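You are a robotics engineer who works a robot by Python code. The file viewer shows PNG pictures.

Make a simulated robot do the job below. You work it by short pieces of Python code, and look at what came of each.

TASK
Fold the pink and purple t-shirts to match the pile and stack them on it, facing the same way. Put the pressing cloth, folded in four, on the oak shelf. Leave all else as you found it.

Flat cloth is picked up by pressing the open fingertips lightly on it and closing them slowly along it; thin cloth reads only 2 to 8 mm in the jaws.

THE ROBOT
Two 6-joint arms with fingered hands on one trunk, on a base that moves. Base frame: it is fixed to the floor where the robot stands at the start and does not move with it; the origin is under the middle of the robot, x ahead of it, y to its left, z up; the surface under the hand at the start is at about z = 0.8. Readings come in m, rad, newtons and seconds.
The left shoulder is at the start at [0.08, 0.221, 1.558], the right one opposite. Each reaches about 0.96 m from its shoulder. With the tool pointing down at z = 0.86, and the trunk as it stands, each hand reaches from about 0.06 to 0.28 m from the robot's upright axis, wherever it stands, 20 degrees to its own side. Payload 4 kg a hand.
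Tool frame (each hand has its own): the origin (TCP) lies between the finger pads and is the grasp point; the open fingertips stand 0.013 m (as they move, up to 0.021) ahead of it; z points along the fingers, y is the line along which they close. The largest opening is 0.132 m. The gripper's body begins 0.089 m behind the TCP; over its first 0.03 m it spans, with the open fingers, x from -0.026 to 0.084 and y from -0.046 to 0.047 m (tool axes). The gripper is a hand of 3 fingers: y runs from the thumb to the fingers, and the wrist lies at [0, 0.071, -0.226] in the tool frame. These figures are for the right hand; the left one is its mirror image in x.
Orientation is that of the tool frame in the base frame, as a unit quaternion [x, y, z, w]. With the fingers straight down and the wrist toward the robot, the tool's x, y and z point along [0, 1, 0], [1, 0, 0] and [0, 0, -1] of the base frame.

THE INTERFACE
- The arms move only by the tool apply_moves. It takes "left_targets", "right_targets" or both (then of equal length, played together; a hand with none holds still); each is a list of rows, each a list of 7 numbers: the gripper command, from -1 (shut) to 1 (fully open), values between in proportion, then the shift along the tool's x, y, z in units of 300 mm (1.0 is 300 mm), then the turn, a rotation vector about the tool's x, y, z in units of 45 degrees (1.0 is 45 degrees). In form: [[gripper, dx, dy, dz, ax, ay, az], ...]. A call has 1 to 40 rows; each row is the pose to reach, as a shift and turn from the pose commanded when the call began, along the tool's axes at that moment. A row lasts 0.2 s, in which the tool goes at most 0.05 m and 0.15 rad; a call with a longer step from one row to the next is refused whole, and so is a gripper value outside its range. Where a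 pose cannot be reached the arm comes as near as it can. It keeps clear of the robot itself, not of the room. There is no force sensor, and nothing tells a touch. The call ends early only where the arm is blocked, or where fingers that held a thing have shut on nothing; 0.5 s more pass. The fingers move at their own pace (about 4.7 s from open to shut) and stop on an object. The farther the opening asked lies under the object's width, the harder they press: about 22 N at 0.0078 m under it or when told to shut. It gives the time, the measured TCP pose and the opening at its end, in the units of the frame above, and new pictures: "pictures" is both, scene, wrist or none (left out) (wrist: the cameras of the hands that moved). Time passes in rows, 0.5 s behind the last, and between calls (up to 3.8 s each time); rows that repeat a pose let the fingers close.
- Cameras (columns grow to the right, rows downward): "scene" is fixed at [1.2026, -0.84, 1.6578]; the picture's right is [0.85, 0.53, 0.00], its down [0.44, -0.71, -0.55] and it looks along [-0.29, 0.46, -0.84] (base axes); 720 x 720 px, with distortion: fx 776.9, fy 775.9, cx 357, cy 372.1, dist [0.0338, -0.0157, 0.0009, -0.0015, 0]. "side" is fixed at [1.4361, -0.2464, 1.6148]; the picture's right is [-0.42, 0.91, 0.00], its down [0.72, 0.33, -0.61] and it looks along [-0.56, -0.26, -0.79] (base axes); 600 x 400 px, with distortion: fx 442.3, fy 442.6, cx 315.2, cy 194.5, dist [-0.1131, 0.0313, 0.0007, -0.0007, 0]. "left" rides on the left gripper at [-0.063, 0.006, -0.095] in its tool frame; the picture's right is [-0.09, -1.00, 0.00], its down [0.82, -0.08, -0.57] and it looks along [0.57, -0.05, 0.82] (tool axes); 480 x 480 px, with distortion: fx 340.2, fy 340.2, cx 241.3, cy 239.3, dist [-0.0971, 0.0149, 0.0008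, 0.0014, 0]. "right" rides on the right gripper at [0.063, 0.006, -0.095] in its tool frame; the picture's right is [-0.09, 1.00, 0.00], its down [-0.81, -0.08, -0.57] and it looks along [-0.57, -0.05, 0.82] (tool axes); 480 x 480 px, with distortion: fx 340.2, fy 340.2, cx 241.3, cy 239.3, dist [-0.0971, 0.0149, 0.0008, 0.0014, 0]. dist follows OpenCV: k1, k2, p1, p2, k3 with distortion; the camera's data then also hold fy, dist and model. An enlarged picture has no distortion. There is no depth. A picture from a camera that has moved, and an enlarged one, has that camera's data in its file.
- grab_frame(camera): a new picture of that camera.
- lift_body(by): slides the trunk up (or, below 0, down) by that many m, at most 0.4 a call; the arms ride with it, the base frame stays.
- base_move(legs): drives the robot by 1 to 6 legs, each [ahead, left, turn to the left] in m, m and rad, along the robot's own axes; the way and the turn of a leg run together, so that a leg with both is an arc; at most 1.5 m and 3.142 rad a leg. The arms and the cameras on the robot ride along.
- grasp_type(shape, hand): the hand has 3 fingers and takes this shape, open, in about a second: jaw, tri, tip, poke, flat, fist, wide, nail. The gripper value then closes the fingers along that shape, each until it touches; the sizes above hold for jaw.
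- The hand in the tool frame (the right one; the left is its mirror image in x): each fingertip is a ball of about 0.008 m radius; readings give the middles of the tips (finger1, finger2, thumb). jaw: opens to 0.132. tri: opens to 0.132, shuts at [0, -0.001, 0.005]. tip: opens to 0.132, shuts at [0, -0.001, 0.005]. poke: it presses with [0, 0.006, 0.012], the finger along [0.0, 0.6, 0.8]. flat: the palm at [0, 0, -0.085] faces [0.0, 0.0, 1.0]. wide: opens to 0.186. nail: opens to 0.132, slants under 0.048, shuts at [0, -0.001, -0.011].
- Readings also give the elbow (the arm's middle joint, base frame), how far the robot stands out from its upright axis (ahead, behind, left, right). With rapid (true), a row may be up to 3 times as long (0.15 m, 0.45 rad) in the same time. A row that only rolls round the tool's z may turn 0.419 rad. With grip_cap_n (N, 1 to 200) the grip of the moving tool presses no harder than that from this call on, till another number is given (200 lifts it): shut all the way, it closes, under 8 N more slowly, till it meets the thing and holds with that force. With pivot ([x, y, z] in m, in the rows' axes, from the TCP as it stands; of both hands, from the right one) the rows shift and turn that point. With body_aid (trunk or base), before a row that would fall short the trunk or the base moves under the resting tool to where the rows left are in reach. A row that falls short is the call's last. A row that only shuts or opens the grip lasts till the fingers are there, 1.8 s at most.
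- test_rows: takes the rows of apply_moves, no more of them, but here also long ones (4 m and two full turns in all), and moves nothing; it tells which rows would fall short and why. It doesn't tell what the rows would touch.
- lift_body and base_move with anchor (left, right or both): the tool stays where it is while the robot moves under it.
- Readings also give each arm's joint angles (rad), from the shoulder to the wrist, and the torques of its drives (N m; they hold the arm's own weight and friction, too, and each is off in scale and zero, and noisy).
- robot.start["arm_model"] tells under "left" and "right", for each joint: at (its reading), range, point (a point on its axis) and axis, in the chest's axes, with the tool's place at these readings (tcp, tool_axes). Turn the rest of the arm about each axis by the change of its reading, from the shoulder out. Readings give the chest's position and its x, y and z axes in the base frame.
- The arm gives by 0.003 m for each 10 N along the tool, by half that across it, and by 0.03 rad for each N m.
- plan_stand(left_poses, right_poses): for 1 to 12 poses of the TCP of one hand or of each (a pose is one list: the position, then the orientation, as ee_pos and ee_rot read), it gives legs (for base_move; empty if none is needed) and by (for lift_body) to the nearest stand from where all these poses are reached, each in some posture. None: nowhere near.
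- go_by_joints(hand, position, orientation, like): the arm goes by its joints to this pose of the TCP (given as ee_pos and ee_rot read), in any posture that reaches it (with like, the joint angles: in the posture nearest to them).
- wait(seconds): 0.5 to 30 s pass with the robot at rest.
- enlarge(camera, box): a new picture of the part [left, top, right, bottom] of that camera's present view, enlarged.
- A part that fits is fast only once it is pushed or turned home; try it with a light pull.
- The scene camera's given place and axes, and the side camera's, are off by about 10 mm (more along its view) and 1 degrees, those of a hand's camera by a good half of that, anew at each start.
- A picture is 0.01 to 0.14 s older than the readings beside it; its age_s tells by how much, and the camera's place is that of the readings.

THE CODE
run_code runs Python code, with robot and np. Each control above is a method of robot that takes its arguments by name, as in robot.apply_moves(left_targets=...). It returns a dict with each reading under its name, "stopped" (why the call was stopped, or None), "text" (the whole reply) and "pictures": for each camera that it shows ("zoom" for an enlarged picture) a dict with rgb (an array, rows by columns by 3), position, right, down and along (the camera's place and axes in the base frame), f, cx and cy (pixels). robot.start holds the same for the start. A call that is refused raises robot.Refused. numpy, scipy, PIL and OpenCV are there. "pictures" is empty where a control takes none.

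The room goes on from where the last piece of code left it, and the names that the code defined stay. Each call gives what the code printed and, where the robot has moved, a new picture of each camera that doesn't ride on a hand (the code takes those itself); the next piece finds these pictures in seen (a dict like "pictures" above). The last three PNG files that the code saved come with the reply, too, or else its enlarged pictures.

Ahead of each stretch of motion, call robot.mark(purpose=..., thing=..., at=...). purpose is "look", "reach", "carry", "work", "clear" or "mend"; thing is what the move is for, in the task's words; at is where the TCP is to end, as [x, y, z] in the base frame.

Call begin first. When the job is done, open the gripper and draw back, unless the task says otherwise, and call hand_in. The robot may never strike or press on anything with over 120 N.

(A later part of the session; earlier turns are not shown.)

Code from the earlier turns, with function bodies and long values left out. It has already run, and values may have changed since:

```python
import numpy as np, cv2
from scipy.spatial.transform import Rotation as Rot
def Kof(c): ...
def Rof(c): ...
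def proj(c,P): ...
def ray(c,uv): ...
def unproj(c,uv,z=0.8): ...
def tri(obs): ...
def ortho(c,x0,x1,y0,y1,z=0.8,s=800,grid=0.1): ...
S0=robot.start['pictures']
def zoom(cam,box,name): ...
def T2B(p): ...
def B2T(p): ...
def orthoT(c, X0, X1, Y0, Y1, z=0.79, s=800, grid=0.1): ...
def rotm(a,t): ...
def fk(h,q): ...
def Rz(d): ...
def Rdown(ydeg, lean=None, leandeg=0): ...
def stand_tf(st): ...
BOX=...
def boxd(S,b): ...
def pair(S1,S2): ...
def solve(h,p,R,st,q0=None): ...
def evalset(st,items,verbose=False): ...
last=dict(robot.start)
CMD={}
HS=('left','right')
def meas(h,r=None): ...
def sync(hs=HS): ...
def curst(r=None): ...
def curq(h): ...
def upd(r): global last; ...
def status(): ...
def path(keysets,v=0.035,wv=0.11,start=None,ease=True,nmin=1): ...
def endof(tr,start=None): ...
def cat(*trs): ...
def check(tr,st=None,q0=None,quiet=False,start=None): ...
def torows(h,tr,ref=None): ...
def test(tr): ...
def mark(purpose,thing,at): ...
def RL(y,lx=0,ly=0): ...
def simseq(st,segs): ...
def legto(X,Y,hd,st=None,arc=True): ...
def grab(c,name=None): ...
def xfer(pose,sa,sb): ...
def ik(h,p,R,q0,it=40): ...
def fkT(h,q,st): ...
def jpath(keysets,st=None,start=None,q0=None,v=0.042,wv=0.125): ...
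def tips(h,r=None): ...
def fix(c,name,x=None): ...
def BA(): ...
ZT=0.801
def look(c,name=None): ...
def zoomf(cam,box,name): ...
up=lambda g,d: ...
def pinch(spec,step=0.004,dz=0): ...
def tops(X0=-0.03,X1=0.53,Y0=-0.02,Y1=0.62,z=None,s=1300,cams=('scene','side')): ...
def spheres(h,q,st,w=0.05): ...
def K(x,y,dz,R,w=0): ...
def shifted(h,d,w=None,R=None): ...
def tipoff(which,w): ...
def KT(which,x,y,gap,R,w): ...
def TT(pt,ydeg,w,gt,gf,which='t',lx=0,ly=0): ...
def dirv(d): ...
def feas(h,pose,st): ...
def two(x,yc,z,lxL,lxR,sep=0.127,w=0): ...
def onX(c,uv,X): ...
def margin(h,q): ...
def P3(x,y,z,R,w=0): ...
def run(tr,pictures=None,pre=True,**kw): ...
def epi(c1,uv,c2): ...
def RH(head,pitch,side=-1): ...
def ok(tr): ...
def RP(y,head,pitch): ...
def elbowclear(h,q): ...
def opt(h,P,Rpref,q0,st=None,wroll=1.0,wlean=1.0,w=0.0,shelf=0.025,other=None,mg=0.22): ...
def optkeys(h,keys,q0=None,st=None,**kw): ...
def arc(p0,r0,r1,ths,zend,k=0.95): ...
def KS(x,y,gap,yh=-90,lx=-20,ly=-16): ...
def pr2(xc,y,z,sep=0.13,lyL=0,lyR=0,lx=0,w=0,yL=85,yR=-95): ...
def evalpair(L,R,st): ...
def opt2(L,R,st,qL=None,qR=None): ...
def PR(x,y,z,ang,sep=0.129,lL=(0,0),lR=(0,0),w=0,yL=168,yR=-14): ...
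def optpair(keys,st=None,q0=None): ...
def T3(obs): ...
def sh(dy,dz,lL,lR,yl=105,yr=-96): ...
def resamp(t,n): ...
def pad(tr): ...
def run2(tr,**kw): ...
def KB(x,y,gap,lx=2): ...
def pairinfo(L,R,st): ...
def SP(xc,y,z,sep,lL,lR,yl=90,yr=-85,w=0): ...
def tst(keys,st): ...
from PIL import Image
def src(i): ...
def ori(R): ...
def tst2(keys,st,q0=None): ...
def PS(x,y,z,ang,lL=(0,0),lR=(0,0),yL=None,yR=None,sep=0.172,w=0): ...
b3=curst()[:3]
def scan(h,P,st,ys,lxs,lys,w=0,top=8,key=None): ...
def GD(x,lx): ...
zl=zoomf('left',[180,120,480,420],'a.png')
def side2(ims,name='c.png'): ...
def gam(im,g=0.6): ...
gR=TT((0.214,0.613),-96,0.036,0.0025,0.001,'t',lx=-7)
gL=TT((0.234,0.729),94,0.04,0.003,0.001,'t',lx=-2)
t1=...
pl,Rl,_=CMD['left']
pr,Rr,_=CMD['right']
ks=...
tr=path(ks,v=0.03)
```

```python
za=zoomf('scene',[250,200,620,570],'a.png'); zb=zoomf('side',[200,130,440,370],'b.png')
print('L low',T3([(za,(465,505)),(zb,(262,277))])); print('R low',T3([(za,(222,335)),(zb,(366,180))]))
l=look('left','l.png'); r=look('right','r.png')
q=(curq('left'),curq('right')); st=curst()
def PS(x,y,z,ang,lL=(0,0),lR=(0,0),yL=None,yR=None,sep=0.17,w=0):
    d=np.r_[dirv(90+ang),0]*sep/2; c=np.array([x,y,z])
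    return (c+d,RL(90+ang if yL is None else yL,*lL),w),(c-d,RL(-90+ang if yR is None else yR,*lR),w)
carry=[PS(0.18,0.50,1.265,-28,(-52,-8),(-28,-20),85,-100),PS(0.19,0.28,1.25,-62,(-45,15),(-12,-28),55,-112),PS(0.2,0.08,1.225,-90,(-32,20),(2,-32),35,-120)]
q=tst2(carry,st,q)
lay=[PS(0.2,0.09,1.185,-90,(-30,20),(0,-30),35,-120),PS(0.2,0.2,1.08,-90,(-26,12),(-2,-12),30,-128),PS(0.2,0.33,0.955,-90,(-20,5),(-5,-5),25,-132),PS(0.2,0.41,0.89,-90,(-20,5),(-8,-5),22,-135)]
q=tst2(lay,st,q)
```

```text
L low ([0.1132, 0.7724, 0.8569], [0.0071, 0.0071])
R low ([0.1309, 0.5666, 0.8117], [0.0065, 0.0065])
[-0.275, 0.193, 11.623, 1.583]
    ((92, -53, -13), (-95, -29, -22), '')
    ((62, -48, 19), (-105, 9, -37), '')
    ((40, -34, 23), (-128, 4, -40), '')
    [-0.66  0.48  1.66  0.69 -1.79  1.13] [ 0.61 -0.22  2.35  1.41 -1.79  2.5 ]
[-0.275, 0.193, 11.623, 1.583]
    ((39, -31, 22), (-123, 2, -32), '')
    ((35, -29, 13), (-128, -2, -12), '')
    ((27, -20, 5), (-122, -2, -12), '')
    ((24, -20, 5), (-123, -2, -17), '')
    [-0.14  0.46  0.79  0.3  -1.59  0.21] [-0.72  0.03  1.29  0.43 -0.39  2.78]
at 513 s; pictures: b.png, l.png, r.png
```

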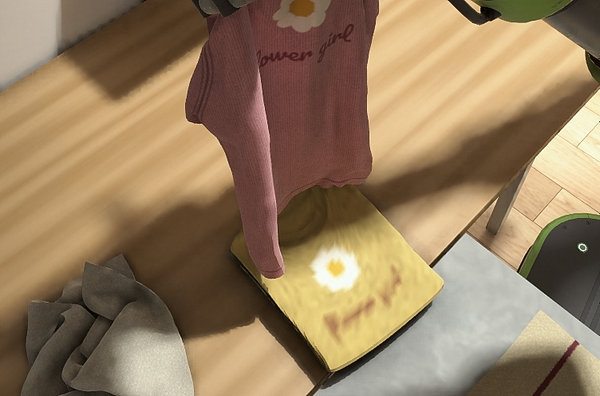

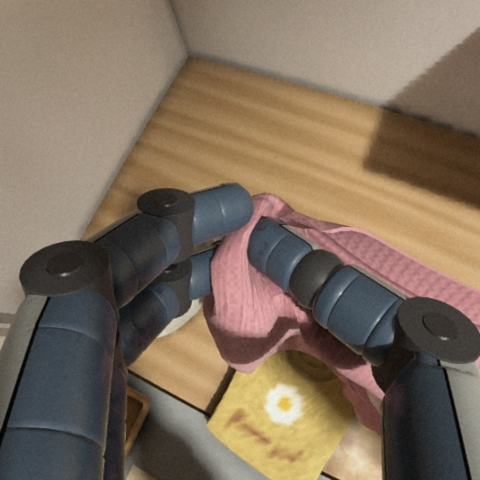

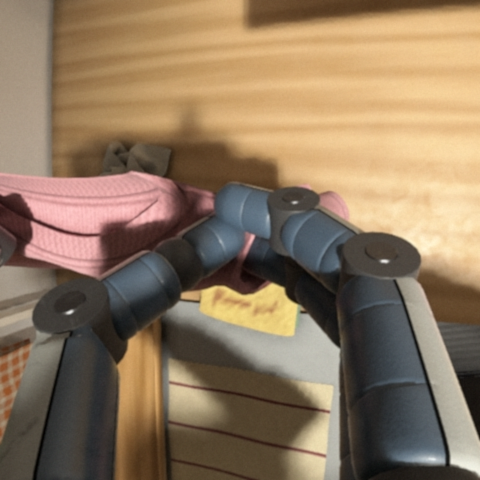

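```python
carry=[PS(0.18,0.50,1.27,-28,(-52,-8),(-28,-20),88,-98,sep=0.17),PS(0.19,0.28,1.26,-62,(-46,15),(-5,-32),60,-108,sep=0.172),PS(0.2,0.065,1.24,-90,(-33,22),(3,-38),40,-125,sep=0.174)]
tr=path(optpair(carry),v=0.034,wv=0.1)
if ok(tr):
    run(tr); status()
    zoomf('scene',[20,0,380,360],'a.png'); zoomf('side',[380,0,600,220],'b.png')
```

```text
dev ['0/0', '0/15', '0/7'] [-0.67  0.49  1.66  0.73 -1.73  1.2 ] [ 0.71 -0.21  2.35  1.48 -1.79  2.59]
n 23 err 0.000(0,right) shelf 0.119(22,left) pair 0.040(0,) wall 0.303(22,left) table 0.361(8,right) lim 0.150(10,r2) dq 0.153(10,right)
left pos [0.2864 0.0631 1.2405] err [-0.6 -1.9  0.5] rot err 0.3 w 0.0099 q [-0.67  0.49  1.67  0.72 -1.74  1.21]
right pos [0.114  0.0632 1.2395] err [ 1.  -1.8 -0.5] rot err 0.4 w 0.0038 q [ 0.71 -0.21  2.35  1.48 -1.78  2.6 ]
stand [-0.275  0.193 11.623  1.583] t 518.2
at 519 s; pictures: scene, side, a.png, b.png
```

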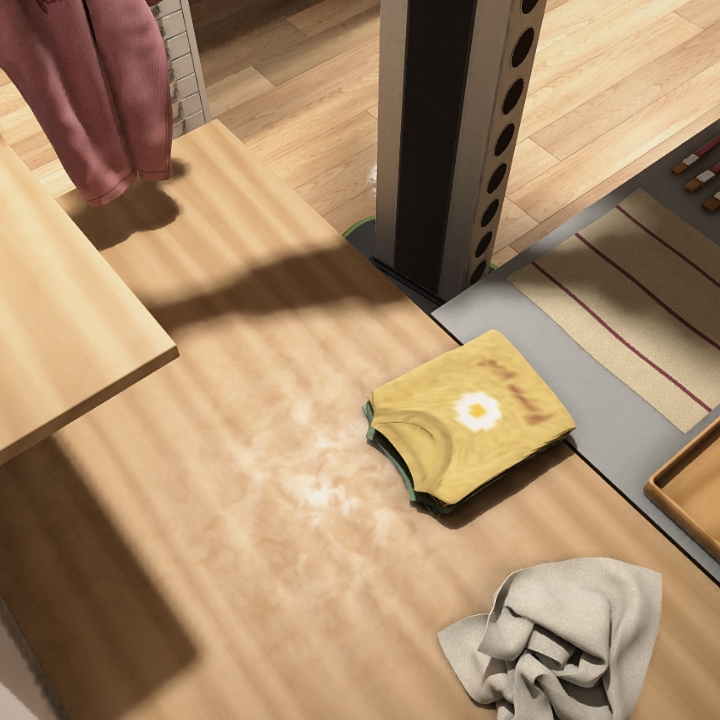

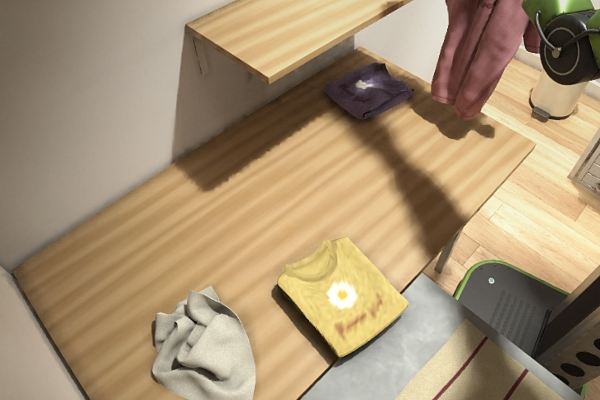

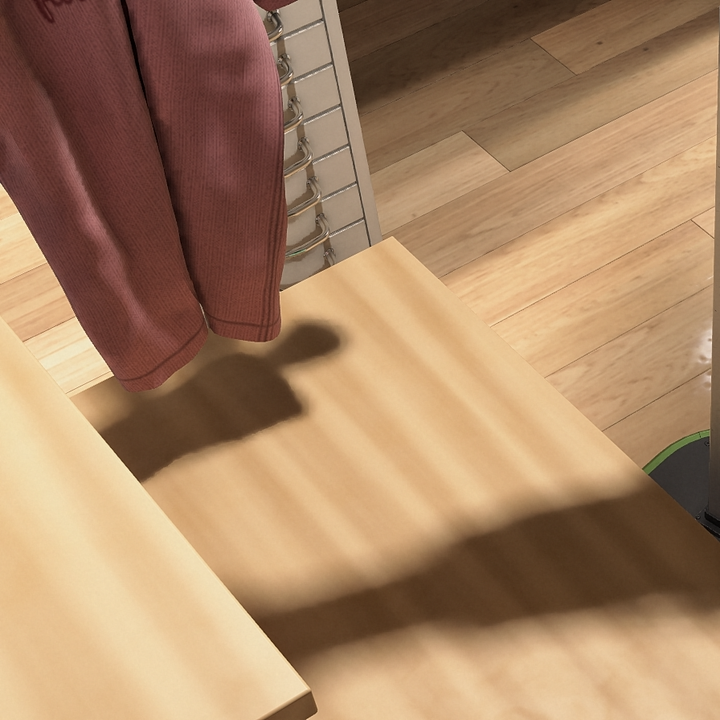

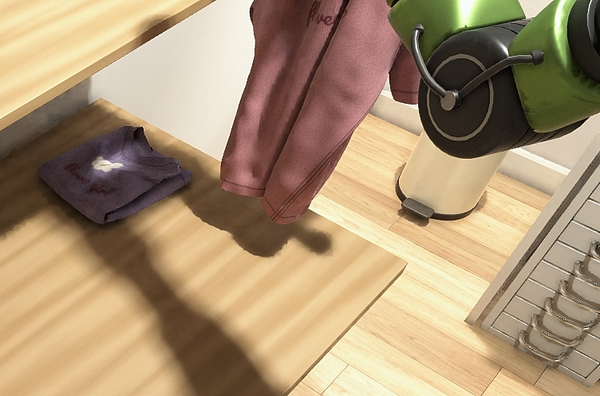

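```python
za=zoomf('scene',[0,0,260,260],'a.png'); zb=zoomf('side',[410,0,590,160],'b.png'); l=look('left'); r=look('right')
side2([gam(Image.fromarray(l['rgb']),0.8),gam(Image.fromarray(r['rgb']),0.8)])
```

```text
at 522 s; pictures: a.png, b.png, c.png
```

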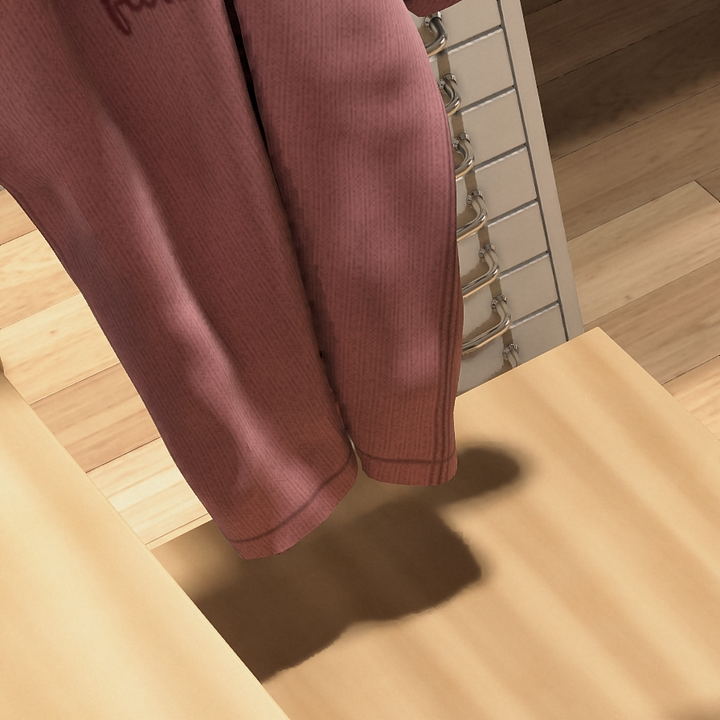

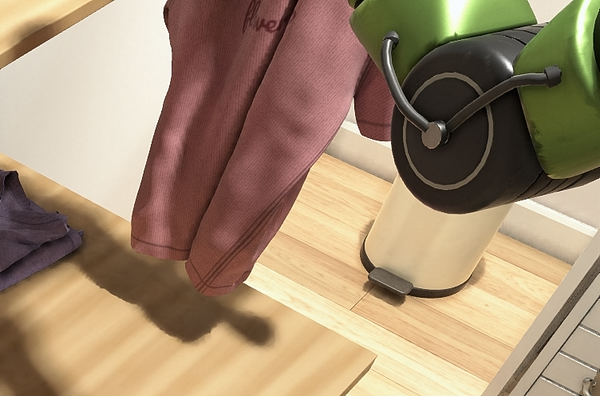

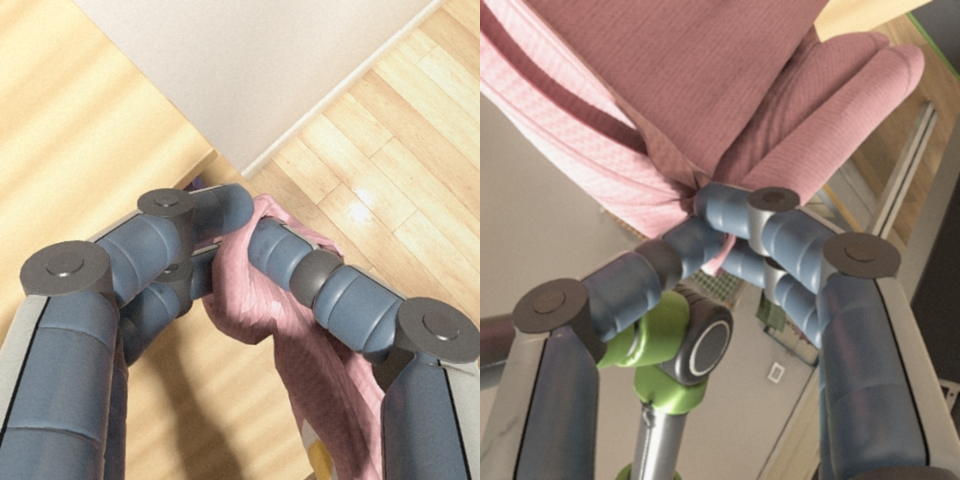

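```python
s_=0.175
lay=[PS(0.2,0.085,1.195,-90,(-31,22),(2,-33),39,-124,sep=s_),PS(0.2,0.205,1.08,-90,(-29,13),(-2,-14),35,-126,sep=s_),PS(0.2,0.335,0.962,-90,(-21,6),(-3,-12),27,-124,sep=s_),PS(0.2,0.455,0.888,-90,(-22,6),(-4,-16),24,-124,sep=s_)]
tr=path(optpair(lay),v=0.03)
if ok(tr):
    run(tr); status()
    tops(-0.04,0.44,0.0,0.60,ZT+0.01,1200)
```

```text
dev ['0/2', '0/0', '0/3', '0/4'] [-0.04  0.47  0.76  0.31 -1.57  0.12] [-0.77  0.13  1.15  0.45 -0.35  2.78]
n 20 err 0.000(7,right) shelf 0.035(8,left) pair 0.038(7,) wall 0.293(14,left) table 0.086(19,left) lim 0.186(16,r5) dq 0.160(6,right)
left pos [0.2864 0.4538 0.8877] err [-1.1 -1.2 -0.3] rot err 0.4 w 0.0097 q [-0.04  0.46  0.78  0.31 -1.59  0.13]
right pos [0.1143 0.4547 0.8886] err [ 1.8 -0.3  0.6] rot err 0.7 w 0.004 q [-0.77  0.13  1.16  0.43 -0.36  2.81]
stand [-0.275  0.193 11.623  1.583] t 526.6
at 527 s; pictures: scene, side, a.png, b.png
```

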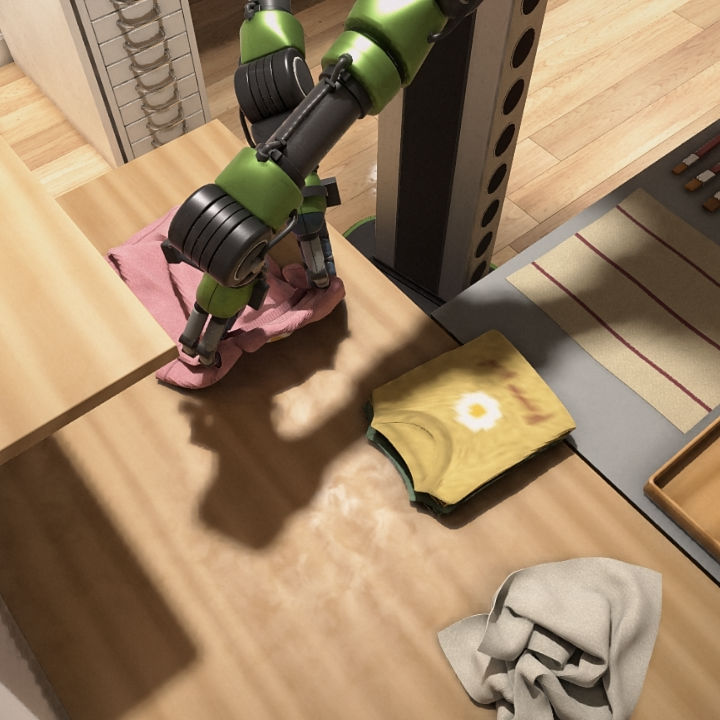

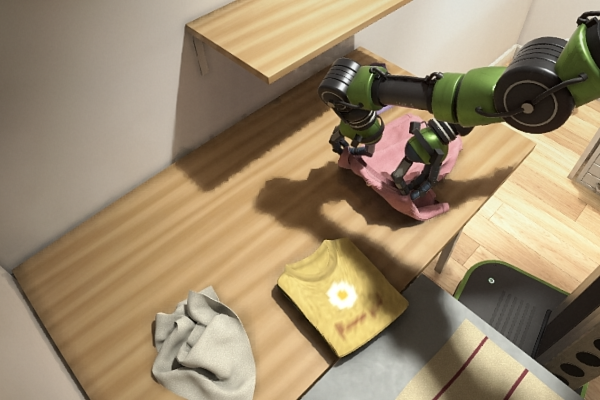

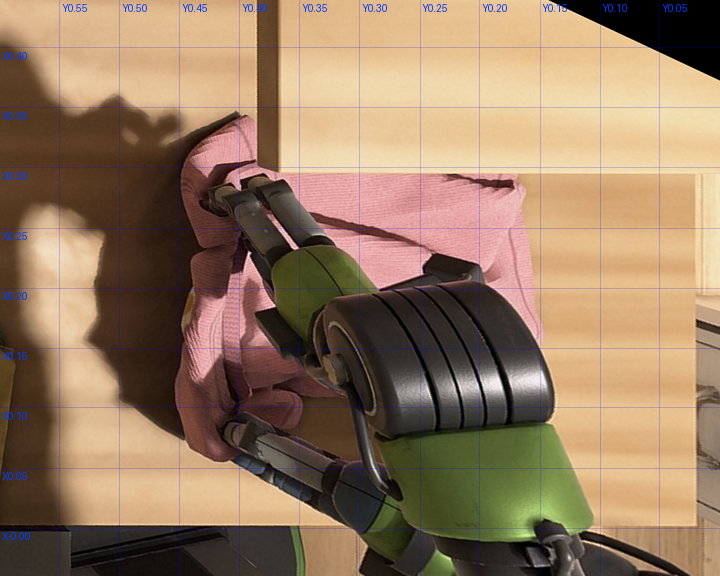

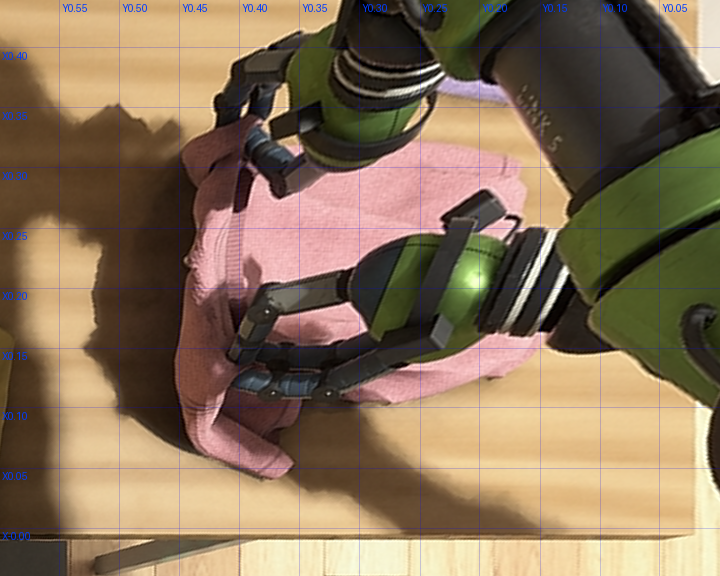

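```python
lay2=[PS(0.2,0.455,0.888,-90,(-22,6),(-4,-16),24,-124,sep=s_),PS(0.2,0.51,0.868,-90,(-18,10),(-5,-8),24,-122,sep=s_),PS(0.2,0.55,0.832,-90,(-14,14),(-5,0),24,-120,sep=s_)]
for cz in (1.49,1.46): tst2(lay2,(*b3,cz),(curq('left'),curq('right')))
```

```text
[-0.275, 0.193, 11.623, 1.49]
    ((30, -29, 4), (-118, -1, -21), '')
    ((30, -27, 8), (-112, -1, -16), '')
    ((26, -15, 13), (-108, 1, -6), '')
    [ 0.16  0.8   0.25  0.29 -1.61 -0.13] [-0.88  0.48  0.82  0.32 -0.54  2.78]
[-0.275, 0.193, 11.623, 1.46]
    ((33, -34, 3), (-117, -2, -23), '')
    ((33, -33, 6), (-113, -4, -21), '')
    ((30, -27, 11), (-109, -1, -13), '')
    [ 0.18  0.44  0.99  0.35 -1.79 -0.04] [-0.87  0.36  1.06  0.34 -0.55  2.78]
at 527 s; pictures: none, as the robot has not moved
```

```python
ks=optpair([PS(0.2,0.485,0.975,-90,(-30,6),(-3,-20),30,-118,sep=s_)],st=(*b3,1.583))
# alternative without anchor is not needed: hands stay, trunk sinks
st2=(*b3,1.475)
print([feas(h,CMD[h],st2) for h in HS], [round(boxd(spheres(h,solve(h,CMD[h][0],CMD[h][1],st2,curq(h))[0],st2,0),BOX['shelf']),3) for h in HS], [solve(h,CMD[h][0],CMD[h][1],st2,curq(h))[0].round(2) for h in HS])
```

```text
dev ['0/3'] [ 0.04  0.29  1.27  0.39 -1.77  0.2 ] [-0.78  0.11  1.41  0.45 -0.51  2.78]
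['0.07/4', 'X5'] [np.float64(0.046), np.float64(0.209)] [array([-0.04,  0.37,  1.25,  0.33, -1.94,  0.24]), array([-0.77,  0.06,  1.56,  0.26, -0.67,  3.  ])]
at 527 s; pictures: none, as the robot has not moved
```

```python
st2=(*b3,1.478)
k1=optpair([PS(0.2,0.495,0.885,-90,(-28,6),(-2,-20),30,-114,sep=s_)],st=st2)
t1=path(k1,v=0.025)
q1,_=check(t1); e=endof(t1)
print([feas(h,e[h],st2) for h in HS])
k2=optpair([PS(0.2,0.525,0.862,-90,(-24,9),(-3,-13),29,-112,sep=s_),PS(0.2,0.548,0.832,-90,(-20,13),(-3,-8),28,-110,sep=s_)],st=st2)
if ok(t1):
    run(t1); r=upd(robot.lift_body(by=-0.105,anchor='both')); status(); sync()
    for h in HS: CMD[h]=(*CMD[h][:2],0)
    t2=path(k2,v=0.022)
    if ok(t2):
        run(t2); status(); tops(-0.04,0.44,0.08,0.66,ZT+0.01,1200); look('right','r.png')
```

```text
dev ['3/1'] [ 0.06  0.27  1.34  0.39 -1.79  0.21] [-0.8   0.13  1.43  0.42 -0.57  2.78]
n 4 err 0.000(2,right) shelf 0.052(0,left) pair 0.025(3,) wall 0.294(0,left) table 0.076(3,left) lim 0.273(0,r5) dq 0.216(2,right)
['0.22/4', '0.22/5']
dev ['4/3', '0/2'] [ 0.18  0.58  0.7   0.36 -1.76 -0.04] [-0.88  0.41  0.96  0.3  -0.53  2.78]
n 4 err 0.000(2,right) shelf 0.052(0,left) pair 0.025(3,) wall 0.294(0,left) table 0.076(3,left) lim 0.273(0,r5) dq 0.216(2,right)
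left pos [0.2866 0.4944 0.8852] err [-0.9 -0.6  0.2] rot err 0.2 w 0.0097 q [ 0.06  0.27  1.36  0.39 -1.8   0.22]
right pos [0.1148 0.4944 0.8862] err [ 2.3 -0.6  1.2] rot err 0.6 w 0.004 q [-0.79  0.13  1.44  0.42 -0.58  2.79]
stand [-0.275  0.193 11.623  1.478] t 530.2
n 6 err 0.000(4,left) shelf 0.058(5,left) pair 0.023(0,) wall 0.292(5,left) table 0.034(5,left) lim 0.205(0,r5) dq 0.191(4,left)
left pos [0.2878 0.5477 0.8315] err [ 0.3 -0.3 -0.5] rot err 0.3 w 0.0097 q [ 0.18  0.57  0.73  0.36 -1.78 -0.03]
right pos [0.1127 0.5487 0.8315] err [ 0.2  0.7 -0.5] rot err 0.4 w 0.004 q [-0.88  0.4   0.97  0.3  -0.53  2.77]
stand [-0.275  0.193 11.623  1.478] t 531.9
at 532 s; pictures: scene, side, a.png, b.png, r.png
```

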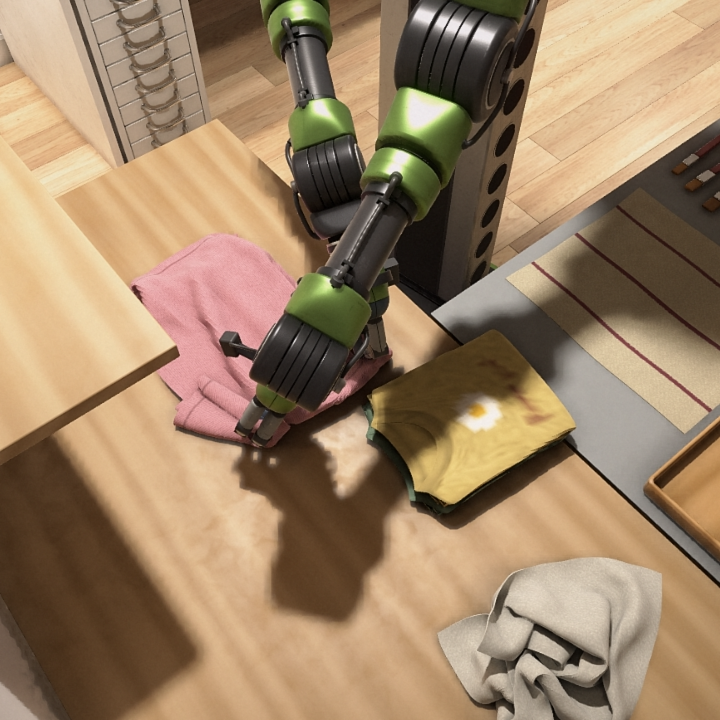

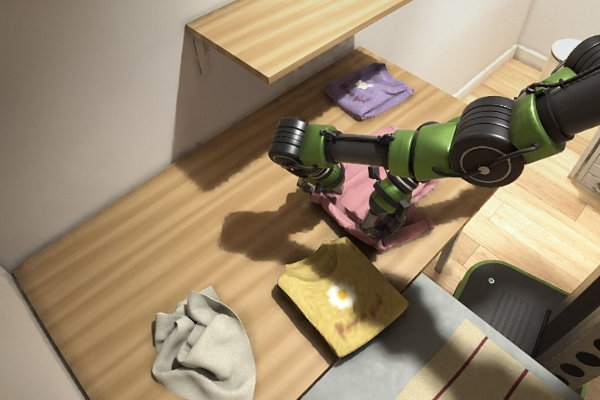

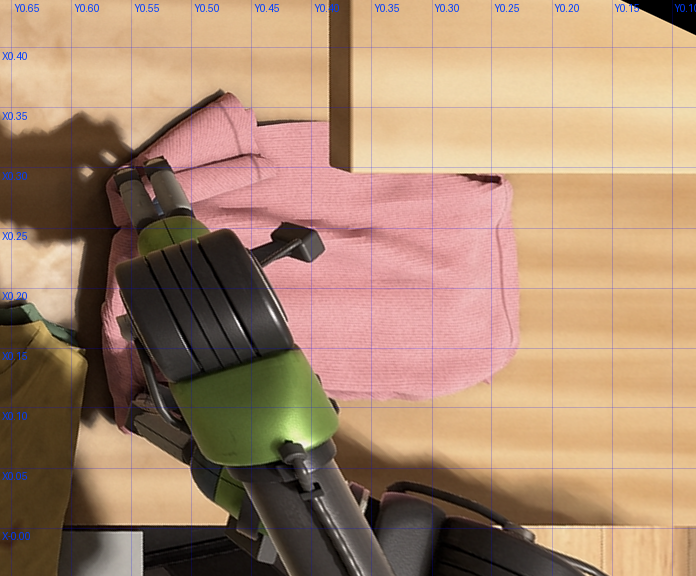

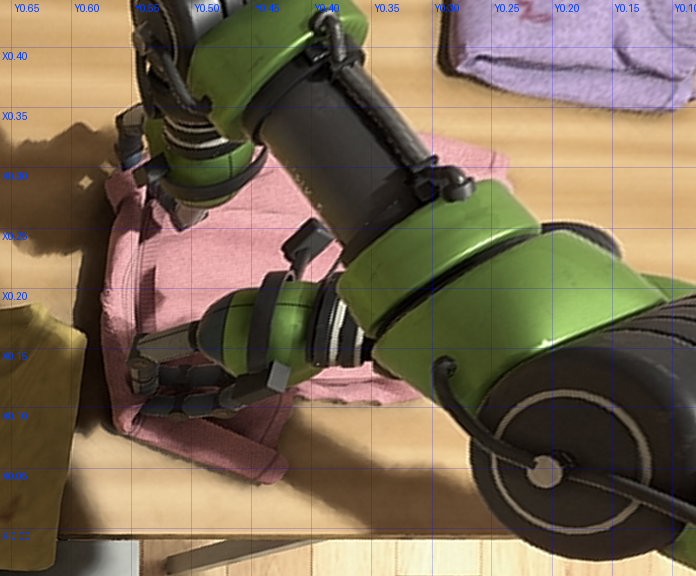

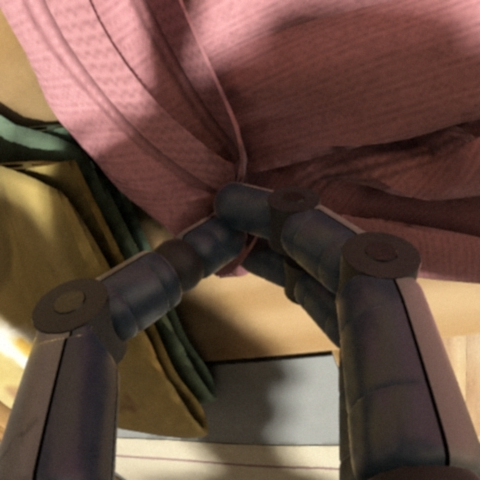

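```python
pl,Rl,_=CMD['left']; pr,Rr,_=CMD['right']
t2=path({'left':[(pl+np.array([0.003,0.014,0.002]),Rl,0.034)],'right':[(pr+np.array([-0.002,0.008,0.006]),Rr,0.028)]},nmin=7,ease=False)
ks=optpair([((pl+np.array([0.004,0.035,0.03]),Rl,0.034),(pr+np.array([-0.004,0.018,0.045]),Rr,0.03)),
            (P3(0.29,0.53,0.925,RL(45,-22,10),0.034),P3(0.10,0.49,0.93,RL(-95,-6,-12),0.032)),
            (P3(0.30,0.33,0.93,RL(80,-12,8),0.034),P3(0.11,0.29,0.93,RL(-85,-8,-6),0.034)),
            (P3(0.30,0.25,0.90,RL(90,-8,6),0.034),P3(0.115,0.235,0.90,RL(-85,-6,-5),0.034))])
t3=path(ks,start=endof(t2),v=0.035)
if ok(cat(t2,t3)):
    mark('clear','pink t-shirt',tuple(ks['right'][0][0])); run(t2)
    mark('reach','pink t-shirt, hem corners',(0.12,0.25,0.816)); run(t3); status()
    l=look('left','l.png'); r=look('right','r.png'); tops(-0.04,0.44,0.14,0.70,ZT+0.01,1300,cams=('scene',))
```

```text
dev ['9/5', '14/5', '0/0', '0/0'] [-0.36  0.38  1.2   0.79 -1.37  1.6 ] [-0.34 -0.23  1.95  0.67 -1.29  1.94]
n 23 err 0.000(7,right) shelf 0.037(18,left) pair 0.018(11,) wall 0.251(22,left) table 0.034(0,left) lim 0.169(11,l4) dq 0.175(8,left)
left pos [0.3032 0.251  0.9007] err [3.2 1.  0.7] rot err 0.1 w 0.034 q [-0.36  0.39  1.2   0.79 -1.37  1.6 ]
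right pos [0.1145 0.2376 0.897 ] err [-0.5  2.6 -3. ] rot err 0.8 w 0.0321 q [-0.34 -0.23  1.94  0.68 -1.29  1.92]
stand [-0.275  0.193 11.623  1.478] t 538.3
at 538 s; pictures: scene, side, l.png, r.png, a.png
```

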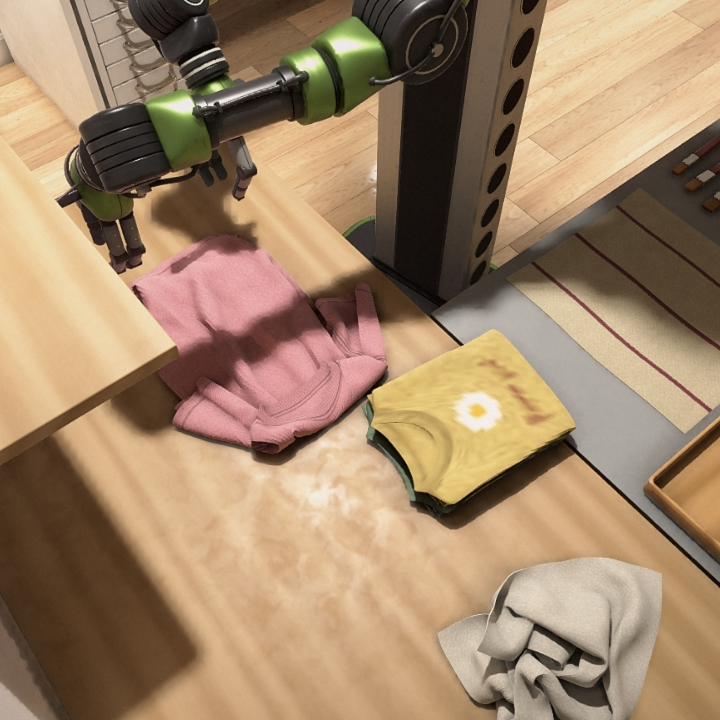

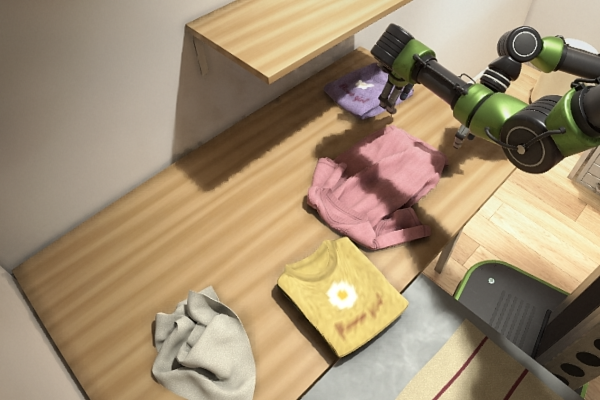

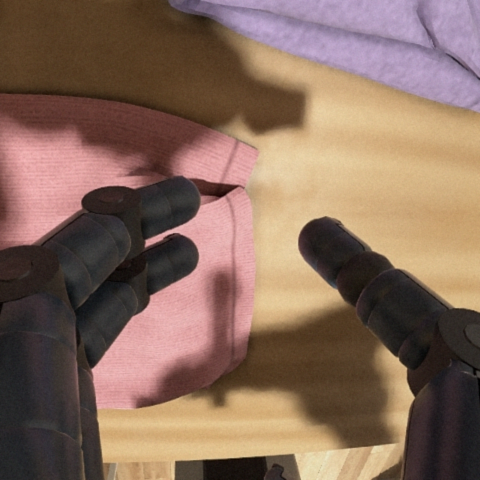

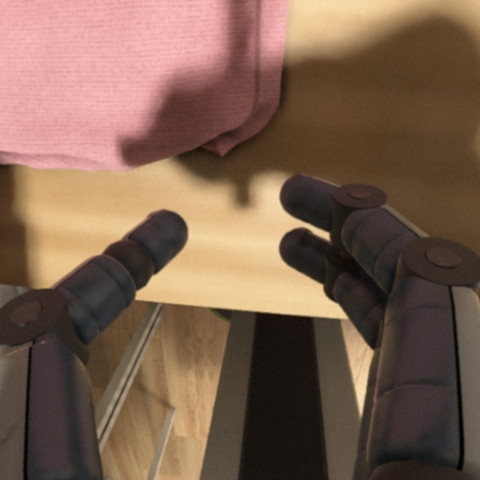

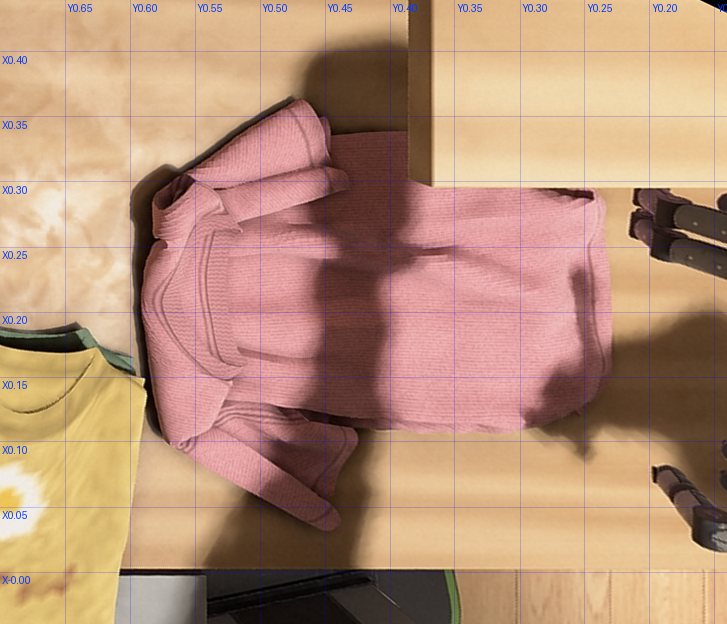

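```python
zb=zoomf('side',[350,115,460,235],'a.png'); zr=zoomf('right',[90,30,330,230],'b.png'); zl=zoomf('left',[110,80,310,280]); za=zoomf('scene',[170,215,400,445])
side2([Image.fromarray(zl['rgb']),Image.fromarray(za['rgb'])])
print(B2T(S0['scene']['position']).round(2),B2T(S0['side']['position']).round(2))
```

```text
Traceback (most recent call last):
  File "code242", line 1, in <module>
    zb=zoomf('side',[350,115,460,235],'a.png'); zr=zoomf('right',[90,30,330,230],'b.png'); zl=zoomf('left',[110,80,310,280]); za=zoomf('scene',[170,215,400,445])
                                                                                              ~~~~~^^^^^^^^^^^^^^^^^^^^^^^^^
TypeError: zoomf() missing 1 required positional argument: 'name'
at 538 s; pictures: a.png, b.png
```

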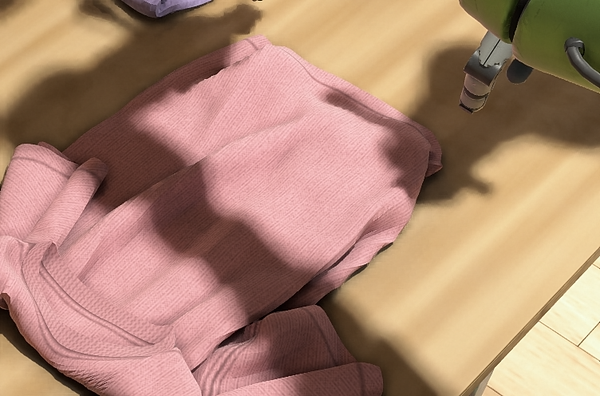

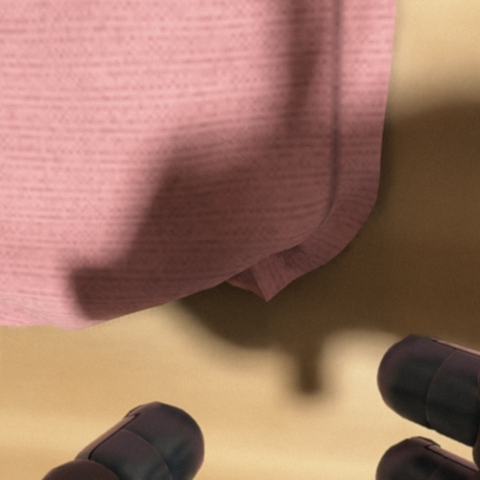

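```python
c=fix(dict(S0['side']),'side'); a=orthoT(c,-0.1,0.65,-0.02,0.9,z=ZT+0.004,s=1000,grid=0.1); a.save('a.png')
zl=zoomf('left',[110,80,310,280],'b.png')
side2([gam(orthoT(l,0.22,0.40,0.18,0.36,z=0.805,s=3000,grid=0.02),0.8),gam(orthoT(r,0.04,0.22,0.18,0.36,z=0.804,s=3000,grid=0.02),0.8)])
```

```text
at 538 s; pictures: a.png, b.png, c.png
```

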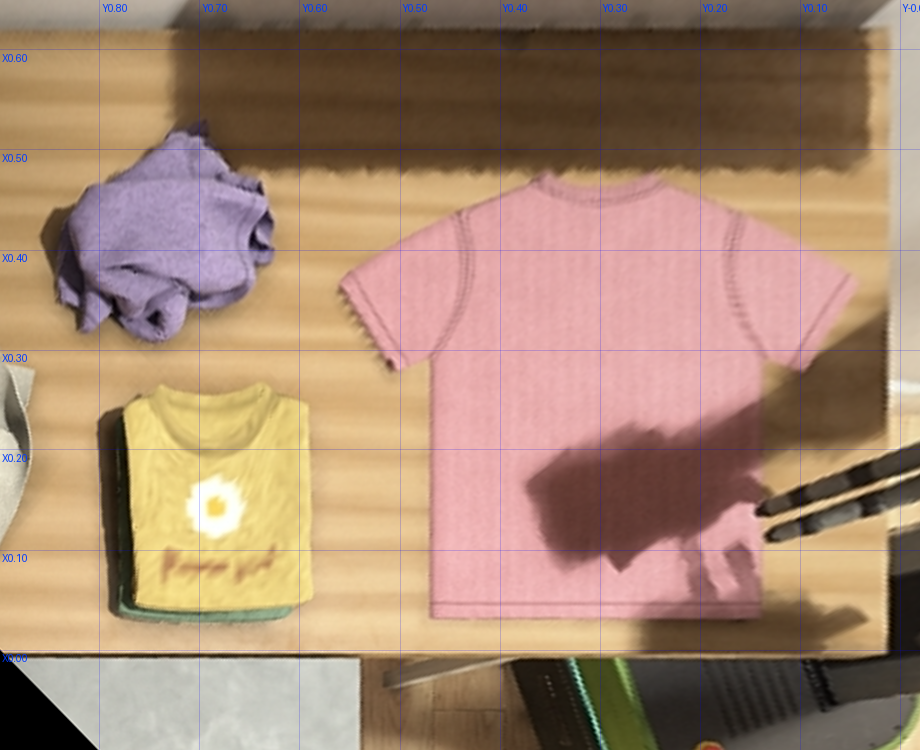

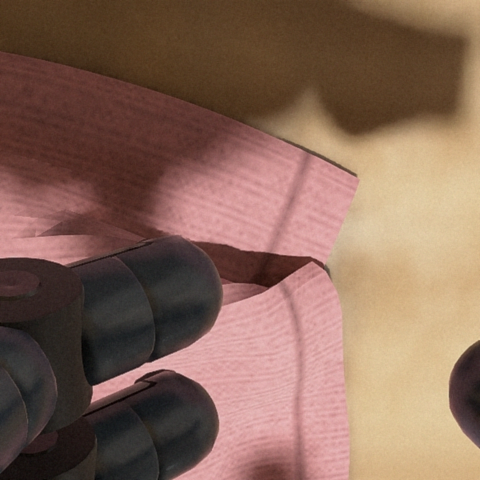

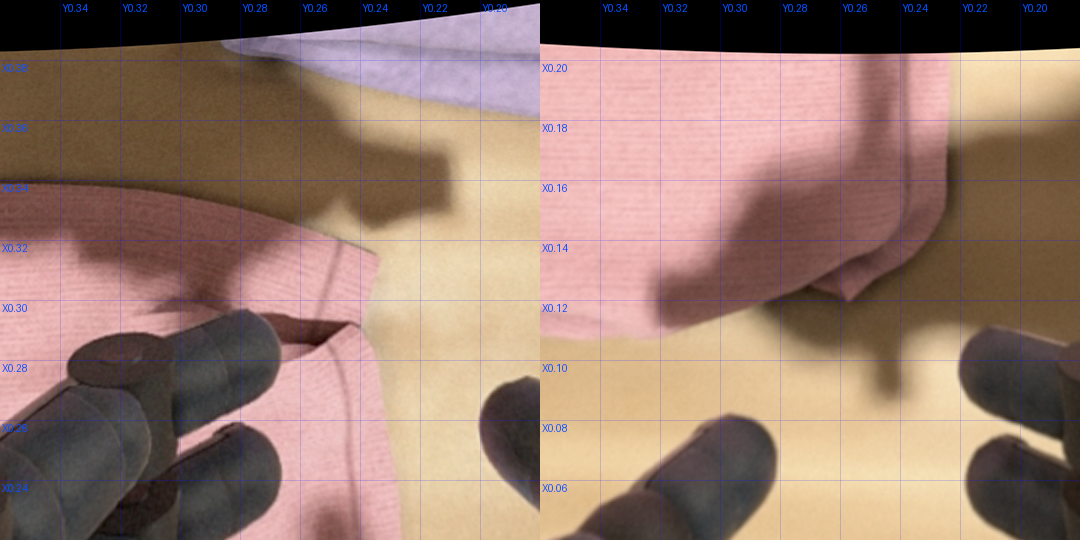

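```python
w_=0.03
gL=KT('t',0.307,0.247,0.0006,RL(90,-3,-16),w_); gR=KT('t',0.128,0.259,0.0006,RL(-60,-24,8),w_)
for h,g in (('left',gL),('right',gR)): print(h,'fingers',(g[0]+g[1]@tipoff('f',w_)).round(3),feas(h,g,curst()))
eL=KT('t',0.338,0.092,0.0006,RL(85,-8,-14),w_); eR=KT('t',0.026,0.092,0.0006,RL(-70,-2,8),w_)
for h,g in (('left',eL),('right',eR)): print(h,'fingers',(g[0]+g[1]@tipoff('f',w_)).round(3),feas(h,g,curst()),elbowclear(h,solve(h,g[0],g[1],curst())[0]).round(3),boxd(spheres(h,solve(h,g[0],g[1],curst())[0],curst(),w_),BOX['shelf']).round(3))
t1=path({'left':[up(gL,0.045),up(gL,0.025),up(gL,0.008),gL],'right':[(gR[0]+np.array([-0.025,-0.004,0.03]),gR[1],w_),(gR[0]+np.array([-0.02,-0.002,0.008]),gR[1],w_),(gR[0]+np.array([-0.002,0,0.006]),gR[1],w_),gR]},v=0.016)
if ok(t1):
    run(t1); status(); look('left','l.png'); look('right','r.png')
```

```text
left fingers [0.307 0.291 0.821] 0.65/2
right fingers [0.148 0.22  0.823] 0.82/4
left fingers [0.341 0.137 0.82 ] X2 0.243 0.038
right fingers [0.042 0.049 0.815] 0.44/4 0.091 0.265
n 11 err 0.000(0,left) shelf 0.016(6,left) pair 0.037(9,) wall 0.235(10,left) table 0.015(10,right) lim 0.614(0,r2) dq 0.076(8,left)
left pos [0.3104 0.2689 0.8219] err [3.7 0.9 2.1] rot err 0.5 w 0.0313 q [-0.48  0.6   0.69  0.42 -1.15  1.68]
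right pos [0.1352 0.2448 0.8214] err [-1.1  4.7  0.8] rot err 1.1 w 0.0292 q [-0.56 -0.16  1.68  0.34 -1.19  1.62]
stand [-0.275  0.193 11.623  1.478] t 541.0
at 541 s; pictures: scene, side, l.png, r.png
```

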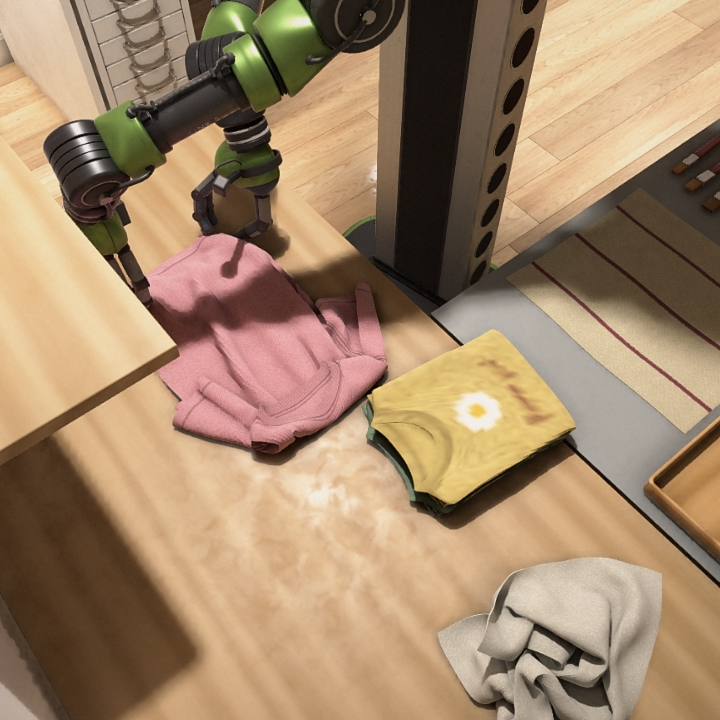

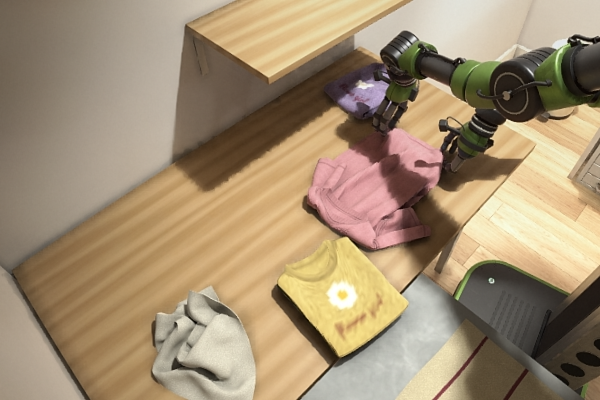

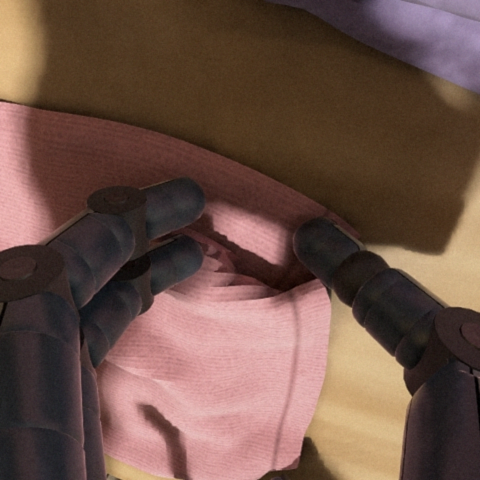

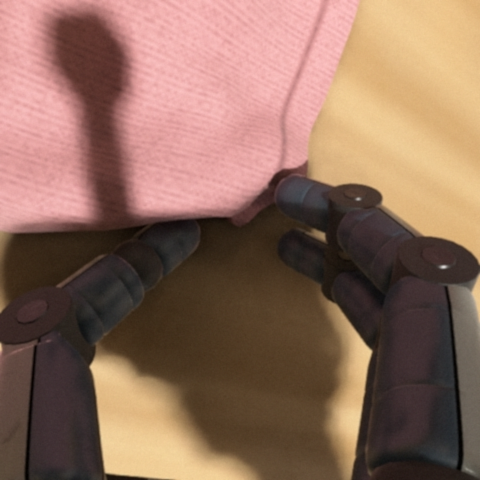

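```python
zr=zoomf('right',[120,140,330,290],'a.png'); im=gam(Image.open('a.png'),0.55); im.save('a.png'); zb=zoomf('side',[410,135,480,195],'b.png'); gam(Image.open('b.png'),0.7).save('b.png'); zs=zoomf('scene',[190,190,290,270],'c.png')
```

```text
at 541 s; pictures: a.png, b.png, c.png
```

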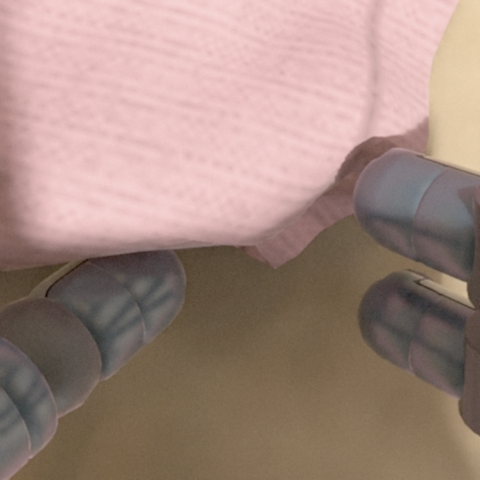

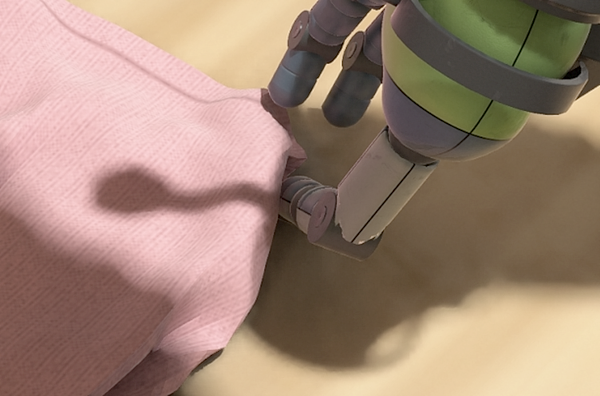

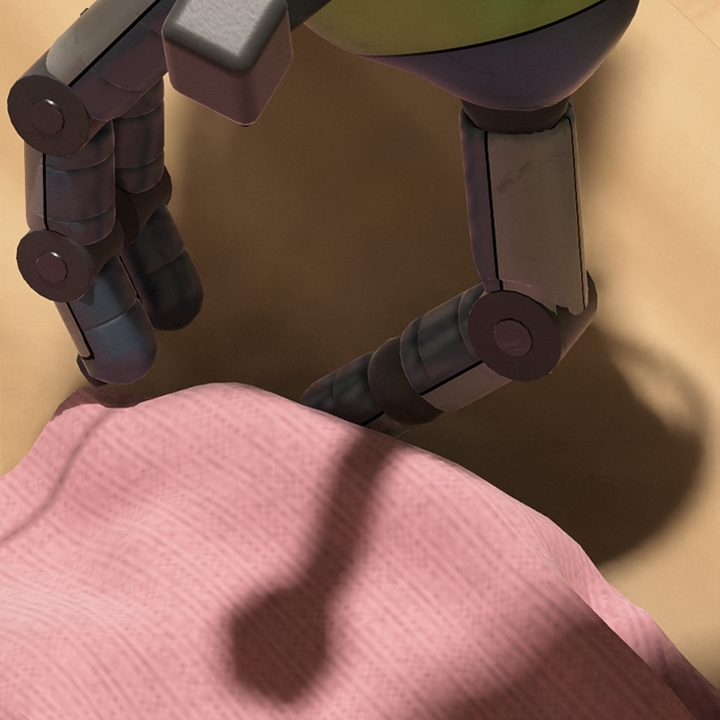

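```python
zb=zoomf('side',[410,135,480,195],'b.png'); zr=zoomf('right',[120,140,330,290],'a.png')
print('corner',T3([(zr,(275,268)),(zb,(306,156))]), B2T(unproj(zr,[(275,268),(245,248),(350,212)],0.804)).round(3))
def tips(h):
    p,R=meas(h); F=np.array(last[h+'_fingertips']); return (p+F@R.T).round(4)
print(tips('right'),tips('left'))
```

```text
corner ([0.1375, 0.2398, 0.81], [0.0008, 0.0008]) [[0.137 0.238 0.804]
 [0.139 0.245 0.804]
 [0.152 0.229 0.804]]
[[0.1572 0.2318 0.8274]
 [0.1378 0.2177 0.8197]
 [0.1261 0.2629 0.8118]] [[0.3233 0.2921 0.8248]
 [0.298  0.293  0.823 ]
 [0.3108 0.2473 0.8114]]
at 541 s; pictures: b.png, a.png
```

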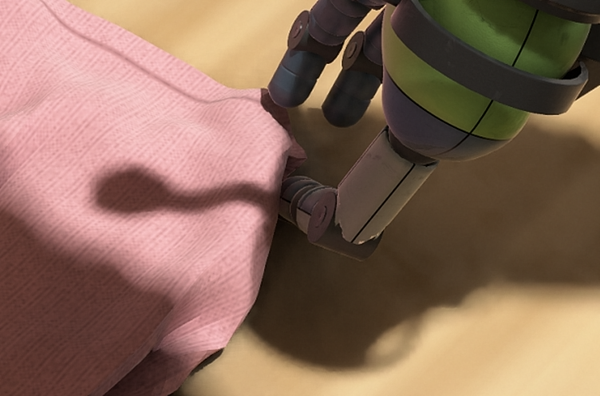

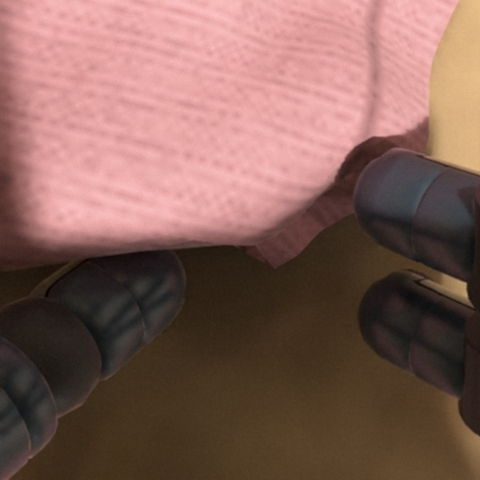

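```python
def soft(h,a=1.0):
    p,R=meas(h); p0,R0,w=CMD[h]; rv=Rot.from_matrix(R@R0.T).as_rotvec(); CMD[h]=(p0+a*(p-p0),Rot.from_rotvec(a*rv).as_matrix()@R0,w)
# remove the known free-air offsets from my record of the commanded poses
CMD['right']=(CMD['right'][0]+np.array([-0.0005,0.003,-0.003]),CMD['right'][1],w_); CMD['left']=(CMD['left'][0]+np.array([0.0034,0.001,0.0005]),CMD['left'][1],w_)
R_=RL(-60,-14,2)
a=KT('t',0.126,0.262,0.011,RL(-60,-19,5),0.036); b=KT('t',0.149,0.247,0.011,R_,0.04); gR=KT('t',0.150,0.246,0.0008,R_,0.04)
t1=path({'right':[a,b,gR]},v=0.012)
if ok(t1):
    run(t1); status(); print(tips('right')[2]); look('right','r.png'); zoomf('side',[410,135,480,195],'b.png')
```

```text
n 7 err 0.000(0,right) shelf 0.026(0,left) pair 0.037(1,) wall 0.230(0,left) table 0.017(0,right) lim 0.618(4,r4) dq 0.070(1,right)
left pos [0.3105 0.2691 0.8218] err [0.5 0.1 1.5] rot err 0.3 w 0.0304 q [-0.48  0.6   0.69  0.42 -1.15  1.68]
right pos [0.1629 0.2236 0.821 ] err [0.4 1.7 3.1] rot err 1.1 w 0.0389 q [-0.33 -0.09  1.62  0.57 -1.37  1.43]
stand [-0.275  0.193 11.623  1.478] t 543.1
[0.15   0.2486 0.8135]
at 543 s; pictures: scene, side, r.png, b.png
```

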